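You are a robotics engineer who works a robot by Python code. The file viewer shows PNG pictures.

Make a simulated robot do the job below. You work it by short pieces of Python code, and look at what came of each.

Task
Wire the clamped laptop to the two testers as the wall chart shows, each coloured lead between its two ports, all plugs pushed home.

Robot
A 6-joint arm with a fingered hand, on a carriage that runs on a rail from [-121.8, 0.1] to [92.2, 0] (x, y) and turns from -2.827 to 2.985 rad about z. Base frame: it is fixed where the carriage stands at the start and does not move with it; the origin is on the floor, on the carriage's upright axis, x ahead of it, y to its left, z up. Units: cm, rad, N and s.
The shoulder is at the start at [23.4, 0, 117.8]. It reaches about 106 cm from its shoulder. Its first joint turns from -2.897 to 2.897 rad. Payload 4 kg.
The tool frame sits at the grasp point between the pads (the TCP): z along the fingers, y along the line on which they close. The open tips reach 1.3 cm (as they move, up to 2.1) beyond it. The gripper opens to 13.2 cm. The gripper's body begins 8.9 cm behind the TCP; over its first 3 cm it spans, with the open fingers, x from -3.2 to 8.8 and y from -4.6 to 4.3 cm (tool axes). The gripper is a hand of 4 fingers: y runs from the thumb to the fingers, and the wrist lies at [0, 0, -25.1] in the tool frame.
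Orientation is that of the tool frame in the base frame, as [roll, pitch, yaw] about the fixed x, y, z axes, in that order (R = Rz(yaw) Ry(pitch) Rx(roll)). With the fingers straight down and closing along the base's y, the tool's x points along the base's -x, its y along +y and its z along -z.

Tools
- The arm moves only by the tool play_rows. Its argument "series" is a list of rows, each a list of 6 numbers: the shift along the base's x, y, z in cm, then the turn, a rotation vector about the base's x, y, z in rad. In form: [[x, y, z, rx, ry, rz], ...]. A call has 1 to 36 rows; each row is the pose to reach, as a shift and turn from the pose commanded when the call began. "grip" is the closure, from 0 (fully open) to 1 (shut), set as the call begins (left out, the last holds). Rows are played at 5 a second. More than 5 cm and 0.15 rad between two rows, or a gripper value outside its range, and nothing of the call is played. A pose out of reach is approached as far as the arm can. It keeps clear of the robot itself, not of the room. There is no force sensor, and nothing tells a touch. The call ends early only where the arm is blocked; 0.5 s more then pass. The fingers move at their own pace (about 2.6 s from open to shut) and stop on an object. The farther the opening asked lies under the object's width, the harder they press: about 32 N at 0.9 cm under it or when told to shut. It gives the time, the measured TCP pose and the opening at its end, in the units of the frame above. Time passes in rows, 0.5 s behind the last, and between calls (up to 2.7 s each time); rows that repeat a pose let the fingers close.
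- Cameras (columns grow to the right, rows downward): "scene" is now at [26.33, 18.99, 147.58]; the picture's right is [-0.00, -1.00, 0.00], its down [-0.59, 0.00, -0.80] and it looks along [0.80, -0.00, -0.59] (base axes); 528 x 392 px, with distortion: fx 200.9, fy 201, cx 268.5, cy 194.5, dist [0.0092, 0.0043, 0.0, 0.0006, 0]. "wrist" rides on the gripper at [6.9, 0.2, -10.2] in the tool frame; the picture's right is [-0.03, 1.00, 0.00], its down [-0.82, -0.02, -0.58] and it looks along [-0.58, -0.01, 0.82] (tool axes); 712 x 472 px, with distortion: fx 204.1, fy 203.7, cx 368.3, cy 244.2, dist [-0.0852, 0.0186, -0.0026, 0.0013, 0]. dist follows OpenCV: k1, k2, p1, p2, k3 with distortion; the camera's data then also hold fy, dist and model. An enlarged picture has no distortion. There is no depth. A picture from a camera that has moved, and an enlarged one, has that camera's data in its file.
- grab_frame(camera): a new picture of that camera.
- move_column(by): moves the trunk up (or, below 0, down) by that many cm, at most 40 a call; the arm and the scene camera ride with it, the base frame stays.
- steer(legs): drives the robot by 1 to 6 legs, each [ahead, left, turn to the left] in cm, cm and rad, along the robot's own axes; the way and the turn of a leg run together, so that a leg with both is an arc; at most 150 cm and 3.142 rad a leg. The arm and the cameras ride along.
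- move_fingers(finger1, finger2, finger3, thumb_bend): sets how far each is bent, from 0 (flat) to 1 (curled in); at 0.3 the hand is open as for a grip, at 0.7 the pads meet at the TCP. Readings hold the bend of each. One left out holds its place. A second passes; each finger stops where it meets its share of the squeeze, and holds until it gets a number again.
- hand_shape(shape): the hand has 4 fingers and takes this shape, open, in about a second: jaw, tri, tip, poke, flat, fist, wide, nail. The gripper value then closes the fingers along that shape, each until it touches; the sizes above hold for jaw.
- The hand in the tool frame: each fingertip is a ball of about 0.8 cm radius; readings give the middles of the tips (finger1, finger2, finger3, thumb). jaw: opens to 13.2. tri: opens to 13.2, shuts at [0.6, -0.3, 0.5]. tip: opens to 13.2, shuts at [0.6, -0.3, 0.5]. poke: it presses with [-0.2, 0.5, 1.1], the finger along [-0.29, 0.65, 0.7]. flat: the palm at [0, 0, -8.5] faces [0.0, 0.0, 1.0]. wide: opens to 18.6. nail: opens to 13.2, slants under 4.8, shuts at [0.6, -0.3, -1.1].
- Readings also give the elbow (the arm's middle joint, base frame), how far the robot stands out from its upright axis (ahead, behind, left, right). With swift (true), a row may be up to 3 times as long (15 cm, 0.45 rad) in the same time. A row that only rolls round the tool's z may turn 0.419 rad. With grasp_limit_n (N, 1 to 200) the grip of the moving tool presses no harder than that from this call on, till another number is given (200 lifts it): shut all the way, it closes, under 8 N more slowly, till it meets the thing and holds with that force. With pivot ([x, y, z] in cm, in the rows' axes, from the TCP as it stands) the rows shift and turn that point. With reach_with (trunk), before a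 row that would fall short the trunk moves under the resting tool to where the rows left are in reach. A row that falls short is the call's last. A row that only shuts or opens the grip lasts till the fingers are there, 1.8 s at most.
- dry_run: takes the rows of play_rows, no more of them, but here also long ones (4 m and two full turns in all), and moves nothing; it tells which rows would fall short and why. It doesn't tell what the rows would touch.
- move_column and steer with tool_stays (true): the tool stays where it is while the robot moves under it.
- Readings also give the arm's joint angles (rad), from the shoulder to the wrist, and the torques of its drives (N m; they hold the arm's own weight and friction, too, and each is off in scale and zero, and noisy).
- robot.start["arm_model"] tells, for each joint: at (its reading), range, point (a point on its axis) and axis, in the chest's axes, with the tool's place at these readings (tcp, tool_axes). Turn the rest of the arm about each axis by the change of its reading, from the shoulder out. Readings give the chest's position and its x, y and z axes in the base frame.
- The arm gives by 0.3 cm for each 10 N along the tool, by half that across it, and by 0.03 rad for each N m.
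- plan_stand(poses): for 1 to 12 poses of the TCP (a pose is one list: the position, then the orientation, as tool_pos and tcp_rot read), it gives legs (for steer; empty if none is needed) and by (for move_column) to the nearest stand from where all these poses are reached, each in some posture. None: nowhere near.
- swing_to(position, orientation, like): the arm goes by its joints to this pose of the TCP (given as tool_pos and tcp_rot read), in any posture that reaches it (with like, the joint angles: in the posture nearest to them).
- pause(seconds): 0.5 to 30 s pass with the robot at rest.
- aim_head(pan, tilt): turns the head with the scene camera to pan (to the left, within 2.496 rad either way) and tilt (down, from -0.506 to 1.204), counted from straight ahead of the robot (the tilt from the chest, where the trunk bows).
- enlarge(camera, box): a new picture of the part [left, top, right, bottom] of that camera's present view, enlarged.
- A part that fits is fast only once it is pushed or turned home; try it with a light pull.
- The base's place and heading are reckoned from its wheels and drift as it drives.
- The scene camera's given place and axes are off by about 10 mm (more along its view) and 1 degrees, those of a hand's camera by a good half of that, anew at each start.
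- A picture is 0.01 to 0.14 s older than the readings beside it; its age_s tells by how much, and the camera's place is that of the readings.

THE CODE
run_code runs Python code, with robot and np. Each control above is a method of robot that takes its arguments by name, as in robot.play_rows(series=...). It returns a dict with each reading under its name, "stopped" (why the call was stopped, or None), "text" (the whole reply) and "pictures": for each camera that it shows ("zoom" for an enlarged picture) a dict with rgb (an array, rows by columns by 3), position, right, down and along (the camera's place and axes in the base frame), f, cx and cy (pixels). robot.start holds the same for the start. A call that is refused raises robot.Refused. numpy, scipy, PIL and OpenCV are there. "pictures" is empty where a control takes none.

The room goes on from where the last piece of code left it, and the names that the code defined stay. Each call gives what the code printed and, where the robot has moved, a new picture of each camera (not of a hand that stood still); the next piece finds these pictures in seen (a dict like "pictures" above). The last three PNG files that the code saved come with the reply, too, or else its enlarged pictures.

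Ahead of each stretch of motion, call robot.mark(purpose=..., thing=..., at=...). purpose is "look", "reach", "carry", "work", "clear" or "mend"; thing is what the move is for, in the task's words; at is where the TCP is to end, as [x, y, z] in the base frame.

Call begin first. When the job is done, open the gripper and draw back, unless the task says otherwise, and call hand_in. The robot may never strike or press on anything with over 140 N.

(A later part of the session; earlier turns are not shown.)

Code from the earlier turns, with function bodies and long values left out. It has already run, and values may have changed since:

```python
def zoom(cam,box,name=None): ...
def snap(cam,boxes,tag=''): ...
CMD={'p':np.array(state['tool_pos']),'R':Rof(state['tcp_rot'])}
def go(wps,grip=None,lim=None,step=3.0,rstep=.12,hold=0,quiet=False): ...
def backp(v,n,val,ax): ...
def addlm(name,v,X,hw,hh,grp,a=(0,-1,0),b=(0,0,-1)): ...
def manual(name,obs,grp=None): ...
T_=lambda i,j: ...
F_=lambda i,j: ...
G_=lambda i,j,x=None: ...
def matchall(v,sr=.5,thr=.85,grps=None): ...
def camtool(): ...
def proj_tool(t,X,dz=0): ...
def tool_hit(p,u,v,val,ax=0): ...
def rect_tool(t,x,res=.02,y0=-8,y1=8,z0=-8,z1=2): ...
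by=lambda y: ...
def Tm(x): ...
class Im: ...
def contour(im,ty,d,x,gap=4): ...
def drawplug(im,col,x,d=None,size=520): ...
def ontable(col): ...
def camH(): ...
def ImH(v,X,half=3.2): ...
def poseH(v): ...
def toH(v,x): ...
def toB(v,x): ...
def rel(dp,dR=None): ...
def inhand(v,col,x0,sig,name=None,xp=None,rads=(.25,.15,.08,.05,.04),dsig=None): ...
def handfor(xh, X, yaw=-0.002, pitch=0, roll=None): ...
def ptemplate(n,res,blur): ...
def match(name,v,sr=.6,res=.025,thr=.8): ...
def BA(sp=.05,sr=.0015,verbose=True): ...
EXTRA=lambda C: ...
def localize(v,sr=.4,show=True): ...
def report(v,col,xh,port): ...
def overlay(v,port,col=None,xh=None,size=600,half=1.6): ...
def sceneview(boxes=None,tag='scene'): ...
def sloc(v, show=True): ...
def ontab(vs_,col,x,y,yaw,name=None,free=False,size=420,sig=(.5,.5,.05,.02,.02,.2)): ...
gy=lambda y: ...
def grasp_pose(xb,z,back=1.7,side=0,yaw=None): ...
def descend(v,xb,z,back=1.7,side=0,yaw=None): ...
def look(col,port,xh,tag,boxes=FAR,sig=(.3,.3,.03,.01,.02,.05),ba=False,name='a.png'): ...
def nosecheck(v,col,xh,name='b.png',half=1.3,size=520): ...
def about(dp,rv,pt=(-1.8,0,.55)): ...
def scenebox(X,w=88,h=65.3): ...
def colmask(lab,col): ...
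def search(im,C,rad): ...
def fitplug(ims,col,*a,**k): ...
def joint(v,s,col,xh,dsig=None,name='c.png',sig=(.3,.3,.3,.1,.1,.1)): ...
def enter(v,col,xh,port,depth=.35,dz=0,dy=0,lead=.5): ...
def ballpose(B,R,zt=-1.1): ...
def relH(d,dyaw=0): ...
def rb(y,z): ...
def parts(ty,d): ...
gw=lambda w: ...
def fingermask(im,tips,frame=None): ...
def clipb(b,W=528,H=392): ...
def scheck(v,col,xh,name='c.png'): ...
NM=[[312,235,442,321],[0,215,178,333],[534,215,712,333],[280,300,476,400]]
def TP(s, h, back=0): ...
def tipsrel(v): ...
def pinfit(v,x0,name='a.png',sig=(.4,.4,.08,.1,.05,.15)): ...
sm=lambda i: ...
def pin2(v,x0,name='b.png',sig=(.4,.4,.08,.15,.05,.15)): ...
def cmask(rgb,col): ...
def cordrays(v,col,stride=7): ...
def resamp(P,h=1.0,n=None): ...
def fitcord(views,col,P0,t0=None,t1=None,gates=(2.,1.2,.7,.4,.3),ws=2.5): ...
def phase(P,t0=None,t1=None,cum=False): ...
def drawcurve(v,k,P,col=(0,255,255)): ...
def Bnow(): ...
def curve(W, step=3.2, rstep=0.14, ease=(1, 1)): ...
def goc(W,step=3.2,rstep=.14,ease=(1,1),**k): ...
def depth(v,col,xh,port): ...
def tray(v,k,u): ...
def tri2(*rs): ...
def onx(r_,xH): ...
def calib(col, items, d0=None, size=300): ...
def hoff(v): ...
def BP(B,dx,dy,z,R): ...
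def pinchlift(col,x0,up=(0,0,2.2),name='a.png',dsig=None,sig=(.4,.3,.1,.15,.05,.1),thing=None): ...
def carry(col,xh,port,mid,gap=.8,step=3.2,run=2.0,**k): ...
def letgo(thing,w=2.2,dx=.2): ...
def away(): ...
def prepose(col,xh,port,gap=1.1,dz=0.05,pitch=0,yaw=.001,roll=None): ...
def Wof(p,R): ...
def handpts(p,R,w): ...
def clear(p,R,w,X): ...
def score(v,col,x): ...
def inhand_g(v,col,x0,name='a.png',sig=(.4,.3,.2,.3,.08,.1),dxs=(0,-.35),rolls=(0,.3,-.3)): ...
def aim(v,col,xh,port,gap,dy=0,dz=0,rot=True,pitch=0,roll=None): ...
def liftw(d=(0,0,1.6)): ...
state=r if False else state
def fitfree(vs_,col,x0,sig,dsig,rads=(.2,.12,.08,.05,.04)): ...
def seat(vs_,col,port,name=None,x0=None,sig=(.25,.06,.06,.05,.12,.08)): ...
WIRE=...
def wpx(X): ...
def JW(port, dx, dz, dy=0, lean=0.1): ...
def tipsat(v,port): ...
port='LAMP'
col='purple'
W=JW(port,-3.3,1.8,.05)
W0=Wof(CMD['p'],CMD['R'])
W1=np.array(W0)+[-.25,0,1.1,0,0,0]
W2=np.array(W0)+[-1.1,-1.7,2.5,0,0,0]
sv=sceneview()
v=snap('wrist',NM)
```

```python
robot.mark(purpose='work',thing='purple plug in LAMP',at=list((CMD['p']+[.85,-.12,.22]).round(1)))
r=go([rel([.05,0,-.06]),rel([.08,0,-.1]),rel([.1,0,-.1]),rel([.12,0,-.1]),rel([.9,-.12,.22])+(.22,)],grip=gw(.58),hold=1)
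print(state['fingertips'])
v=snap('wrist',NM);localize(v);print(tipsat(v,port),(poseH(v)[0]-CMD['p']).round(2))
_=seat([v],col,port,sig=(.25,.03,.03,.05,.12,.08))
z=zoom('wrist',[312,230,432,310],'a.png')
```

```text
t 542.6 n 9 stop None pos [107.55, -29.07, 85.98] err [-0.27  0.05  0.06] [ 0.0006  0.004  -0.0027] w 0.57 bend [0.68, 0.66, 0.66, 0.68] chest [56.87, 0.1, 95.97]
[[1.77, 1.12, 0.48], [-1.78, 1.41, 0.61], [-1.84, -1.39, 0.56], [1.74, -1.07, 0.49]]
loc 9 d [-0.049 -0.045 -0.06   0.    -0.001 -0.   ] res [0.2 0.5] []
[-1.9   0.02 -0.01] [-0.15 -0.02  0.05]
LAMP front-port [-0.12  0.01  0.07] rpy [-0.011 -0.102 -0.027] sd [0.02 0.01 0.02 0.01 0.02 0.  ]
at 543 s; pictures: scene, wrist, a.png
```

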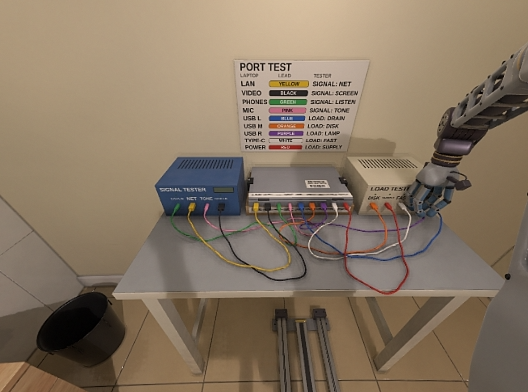

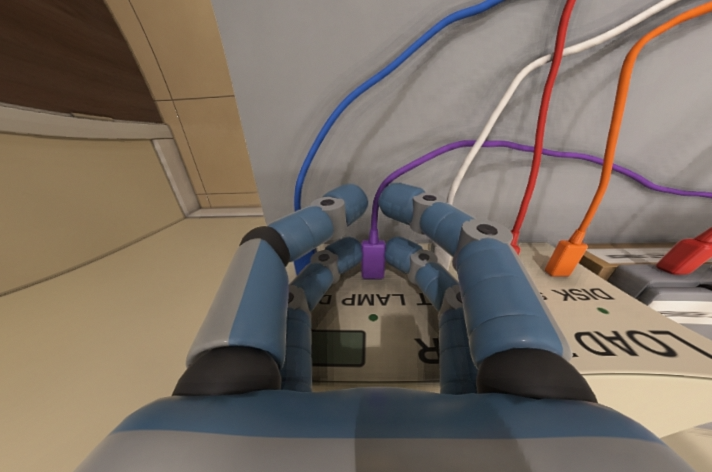

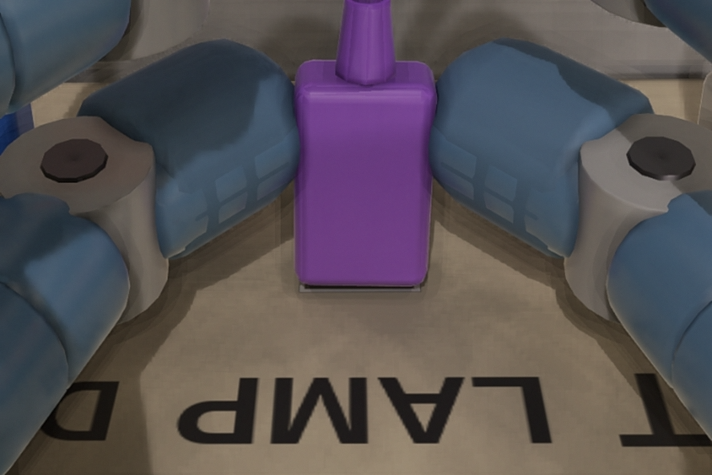

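```python
r=go([rel([.25,-.05,.28])],step=.14,hold=1)
print(state['fingertips'])
v=snap('wrist',NM);localize(v);print(tipsat(v,port),(poseH(v)[0]-CMD['p']).round(2))
_=seat([v],col,port,sig=(.25,.03,.03,.05,.12,.08))
z=zoom('wrist',[312,225,432,305],'a.png')
```

```text
t 543.9 n 4 stop None pos [107.76, -29.08, 86.13] err [-0.31  0.09 -0.07] [ 0.0004  0.005  -0.0016] w 0.62 bend [0.68, 0.66, 0.67, 0.68] chest [56.87, 0.1, 95.97]
[[1.77, 1.12, 0.48], [-1.78, 1.37, 0.65], [-1.84, -1.31, 0.59], [1.74, -1.07, 0.49]]
loc 9 d [-0.019  0.05  -0.005 -0.001 -0.001 -0.003] res [0.2 0.5] []
[-1.78  0.02  0.19] [-0.27  0.01  0.01]
LAMP front-port [-0.04  0.01  0.05] rpy [-0.022  0.026 -0.012] sd [0.02 0.01 0.02 0.01 0.01 0.  ]
at 544 s; pictures: scene, wrist, a.png
```

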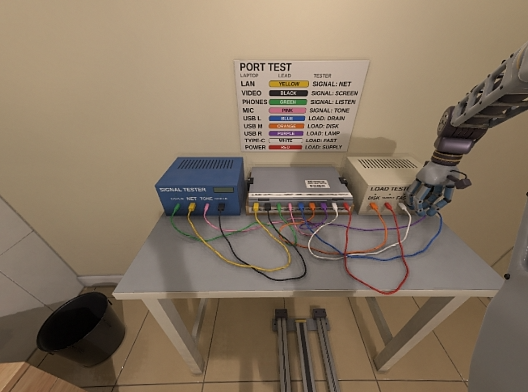

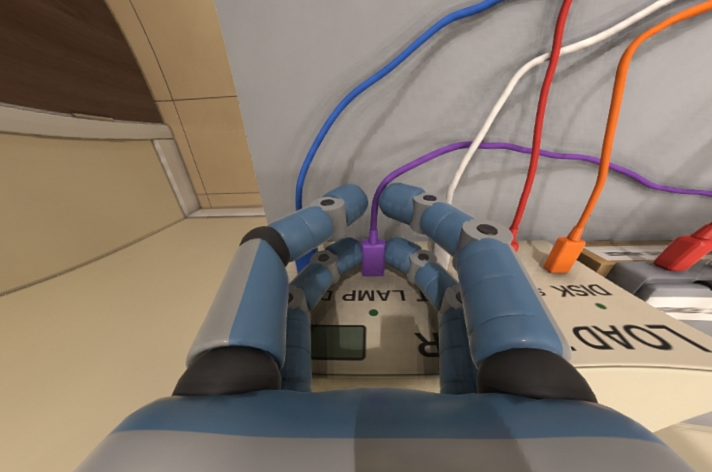

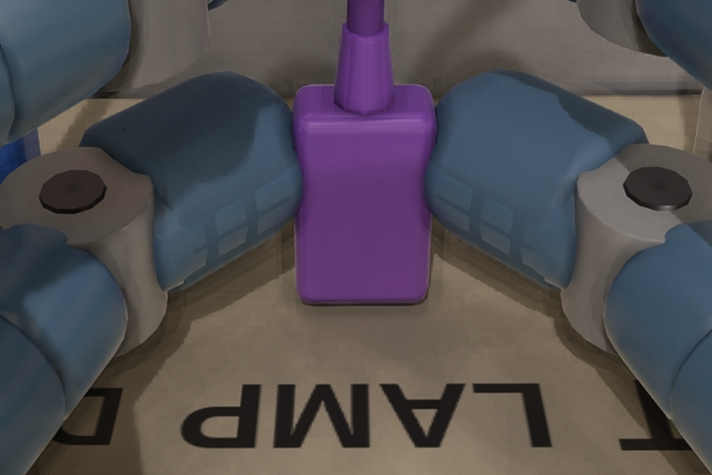

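```python
robot.mark(purpose='clear',thing='purple plug in LAMP',at=[92,-30,100])
r=go([rel([-.27,0,-.05])],grip=gw(2.4),hold=2)
print(state['fingertips'])
W0=np.array(Wof(CMD['p'],CMD['R']))
r=goc([W0,W0+[-.3,0,1.2,0,0,0],W0+[-2.2,0,4.2,0,0,0]],step=1.8,ease=(1,0))
v=snap('wrist',NM+[[230,250,330,317],[410,250,510,317]]);localize(v)
_=seat([v],col,port,sig=(.25,.03,.03,.05,.12,.08))
z=zoom('wrist',[262,215,482,362],'a.png')
```

```text
t 545.1 n 3 stop None pos [107.6, -29.1, 86.01] err [-0.2   0.07 -0.14] [-0.0016  0.002  -0.0004] w 2.46 bend [0.63, 0.67, 0.67, 0.63] chest [56.88, 0.1, 95.97]
[[1.8, 2.05, 0.54], [-1.73, 1.49, 0.28], [-1.82, -1.47, 0.17], [1.84, -2.02, 0.48]]
t 546.5 n 4 stop None pos [105.58, -29.27, 90.45] err [-0.02 -0.1   0.1 ] [-0.0006  0.001  -0.0025] w 2.38 bend [0.63, 0.63, 0.63, 0.63] chest [56.88, 0.1, 95.97]
loc 15 d [-0.1   -0.001  0.016  0.    -0.002 -0.001] res [0.2 0.5] []
LAMP front-port [-0.04  0.    0.05] rpy [-0.006  0.034 -0.015] sd [0.02 0.01 0.02 0.01 0.01 0.  ]
at 547 s; pictures: scene, wrist, a.png
```

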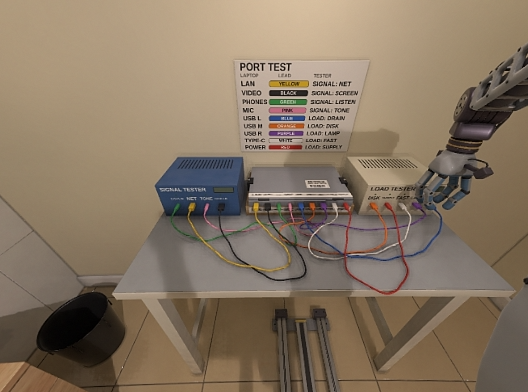

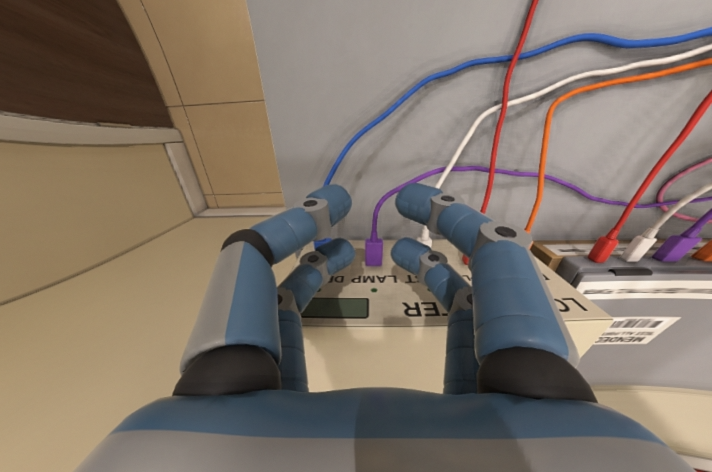

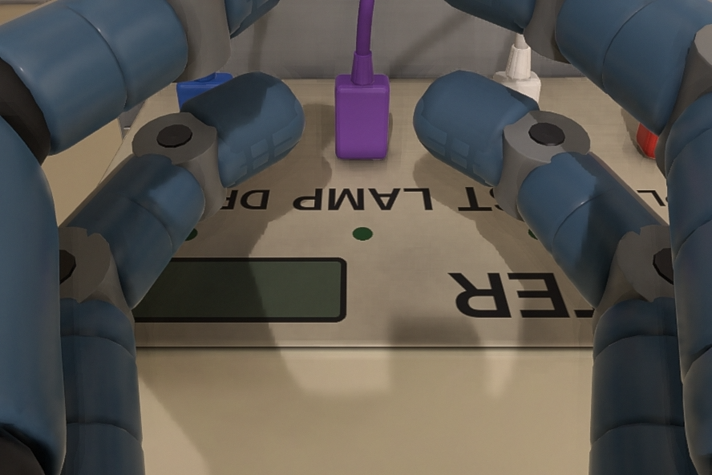

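```python
sv=sceneview();sloc(sv)
for n in WIRE: 
    try: _=seat([sv],WIRE[n],n,sig=(.25,.03,.03,.05,.12,.08))
    except Exception as e: print(n,e)
z=zoom('scene',[166,185,236,237],'a.png')
z=zoom('scene',[246,185,312,234],'b.png')
z=zoom('scene',[362,183,442,242],'c.png')
```

```text
loc 63 d [ 0.013 -0.002 -0.012 -0.    -0.    -0.   ] res [0.2 0.5] []
LISTEN front-port [-0.02  0.   -0.  ] rpy [ 0.004 -0.035 -0.034] sd [0.04 0.02 0.03 0.04 0.02 0.01]
NET front-port [ 0.07 -0.    0.  ] rpy [-0.023 -0.062 -0.027] sd [0.04 0.02 0.03 0.02 0.01 0.01]
TONE front-port [0.03 0.01 0.01] rpy [ 0.006 -0.003  0.013] sd [0.05 0.02 0.03 0.05 0.03 0.02]
SCREEN front-port [-0.07 -0.   -0.  ] rpy [-0.003 -0.038  0.024] sd [0.04 0.03 0.03 0.02 0.01 0.01]
LAN front-port [-0.02  0.    0.  ] rpy [-0.002 -0.066 -0.034] sd [0.05 0.01 0.03 0.01 0.02 0.01]
VIDEO front-port [-0.05 -0.03 -0.  ] rpy [ 0.012 -0.052  0.036] sd [0.04 0.01 0.03 0.01 0.01 0.01]
PHONES front-port [-0.08 -0.   -0.  ] rpy [-0.008  0.028  0.016] sd [0.05 0.02 0.03 0.05 0.02 0.01]
MIC front-port [-0.04  0.01 -0.  ] rpy [-0.039 -0.018 -0.006] sd [0.05 0.01 0.03 0.03 0.03 0.01]
USBL front-port [-0.07  0.   -0.  ] rpy [ 0.009 -0.001 -0.025] sd [0.05 0.01 0.03 0.02 0.04 0.01]
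USBM front-port [-0.01  0.02 -0.01] rpy [-0.001  0.004 -0.039] sd [0.04 0.01 0.03 0.02 0.01 0.01]
USBR front-port [-0.02  0.01 -0.  ] rpy [0.002 0.009 0.011] sd [0.04 0.02 0.03 0.02 0.01 0.01]
TYPEC front-port [ 0.02  0.01 -0.  ] rpy [ 0.001  0.017 -0.048] sd [0.04 0.02 0.03 0.03 0.04 0.02]
POWER front-port [ 0.  0. -0.] rpy [-0.015  0.028  0.004] sd [0.05 0.02 0.03 0.04 0.02 0.01]
DISK front-port [-0.02  0.01 -0.01] rpy [0.027 0.021 0.   ] sd [0.03 0.02 0.02 0.02 0.01 0.01]
SUPPLY front-port [ 0.02 -0.01  0.01] rpy [-0.002  0.012  0.006] sd [0.04 0.02 0.02 0.03 0.01 0.01]
FAST front-port [-0.04 -0.    0.  ] rpy [-0.009 -0.026  0.002] sd [0.14 0.02 0.02 0.04 0.05 0.05]
LAMP front-port [-0.04  0.   -0.  ] rpy [0.031 0.082 0.023] sd [0.03 0.02 0.02 0.02 0.01 0.01]
DRAIN front-port [-0.08 -0.   -0.  ] rpy [ 0.002 -0.038  0.001] sd [0.11 0.03 0.03 0.05 0.05 0.06]
at 547 s; pictures: a.png, b.png, c.png
```

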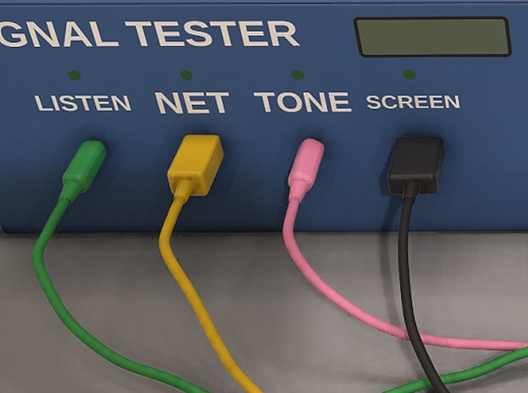

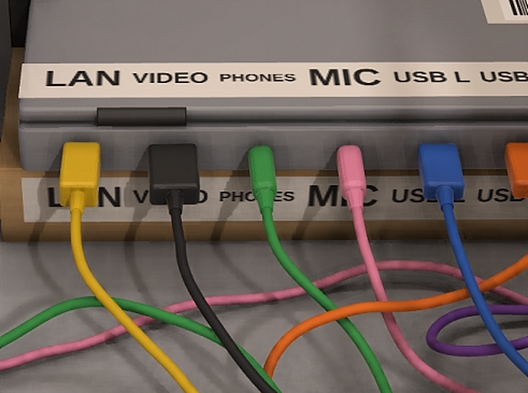

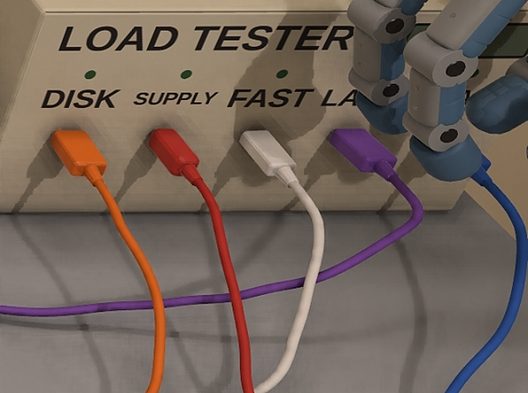

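```python
robot.mark(purpose='clear',thing='the wired leads',at=[91,-30,101])
W0=np.array(Wof(CMD['p'],CMD['R']))
r=goc([W0,W0+[-4,-.2,4.5,0,0,0],W0+[-14.5,-.8,10.5,0,0,0]],step=2.2,grip=0)
print(state['width'])
sv=sceneview();sloc(sv)
for n in ('FAST','LAMP','DRAIN'): _=seat([sv],WIRE[n],n,sig=(.25,.03,.03,.05,.12,.08))
z=zoom('scene',[225,52,375,163],'a.png')
z=zoom('scene',[150,130,470,330],'b.png')
z=zoom('scene',[362,183,447,246],'c.png')
```

```text
t 549.2 n 11 stop None pos [91.0, -29.84, 100.98] err [-0.1   0.13  0.13] [-0.0006  0.001  -0.0025] w 13.16 bend [0.3, 0.3, 0.3, 0.3] chest [56.88, 0.1, 95.97]
13.16
loc 71 d [ 0.017 -0.002 -0.005  0.    -0.    -0.   ] res [0.2 0.5] []
FAST front-port [ 0.01 -0.    0.  ] rpy [-0.009 -0.039  0.019] sd [0.03 0.02 0.02 0.03 0.01 0.01]
LAMP front-port [-0.01 -0.02  0.02] rpy [0.085 0.053 0.016] sd [0.03 0.02 0.02 0.02 0.01 0.01]
DRAIN front-port [-0.    0.01 -0.02] rpy [ 0.009 -0.013 -0.013] sd [0.04 0.03 0.02 0.03 0.01 0.02]
at 549 s; pictures: scene, wrist, a.png, b.png, c.png
```

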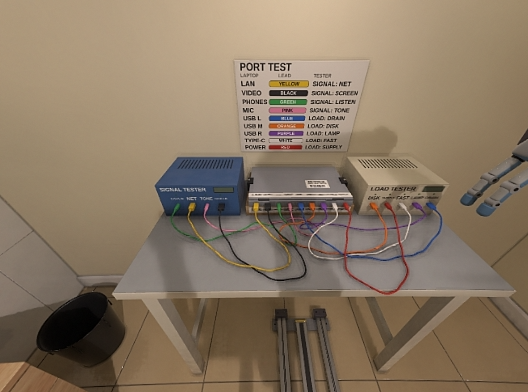

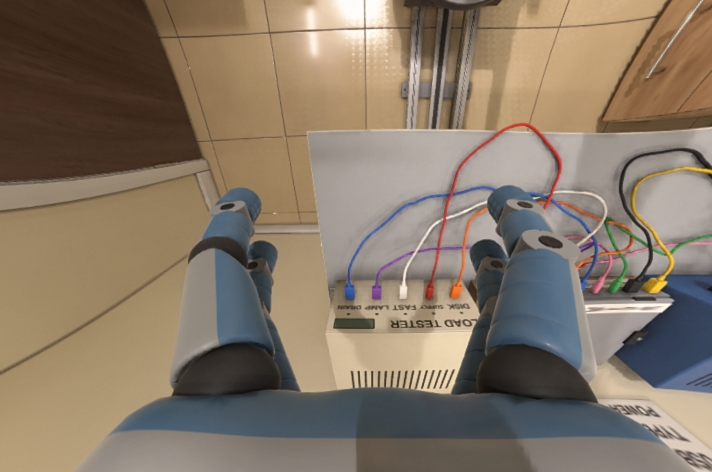

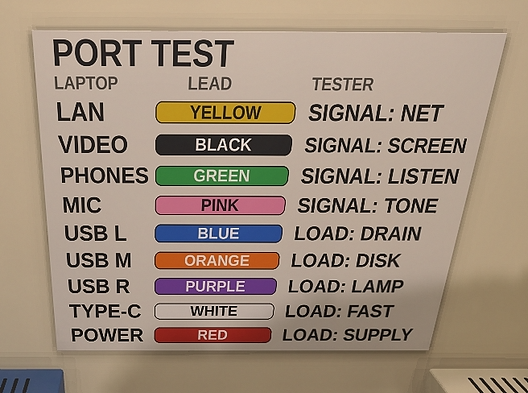

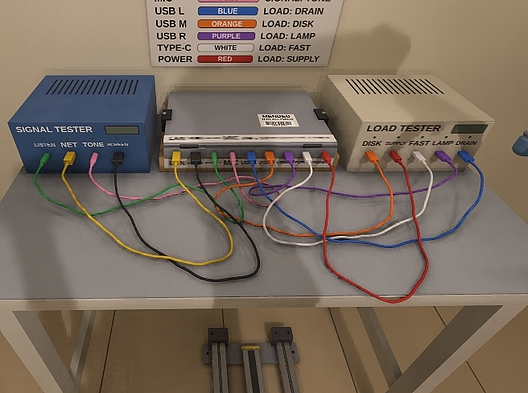

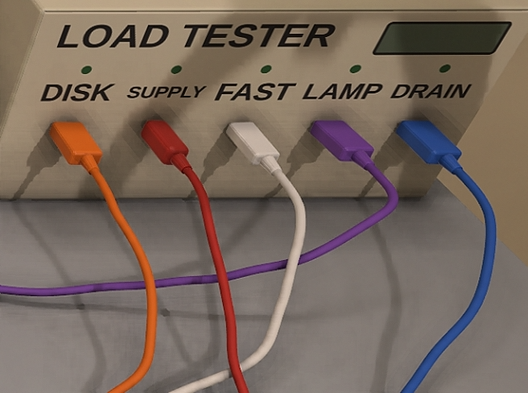

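Request:
hand_in()

```text
Handed in.
```

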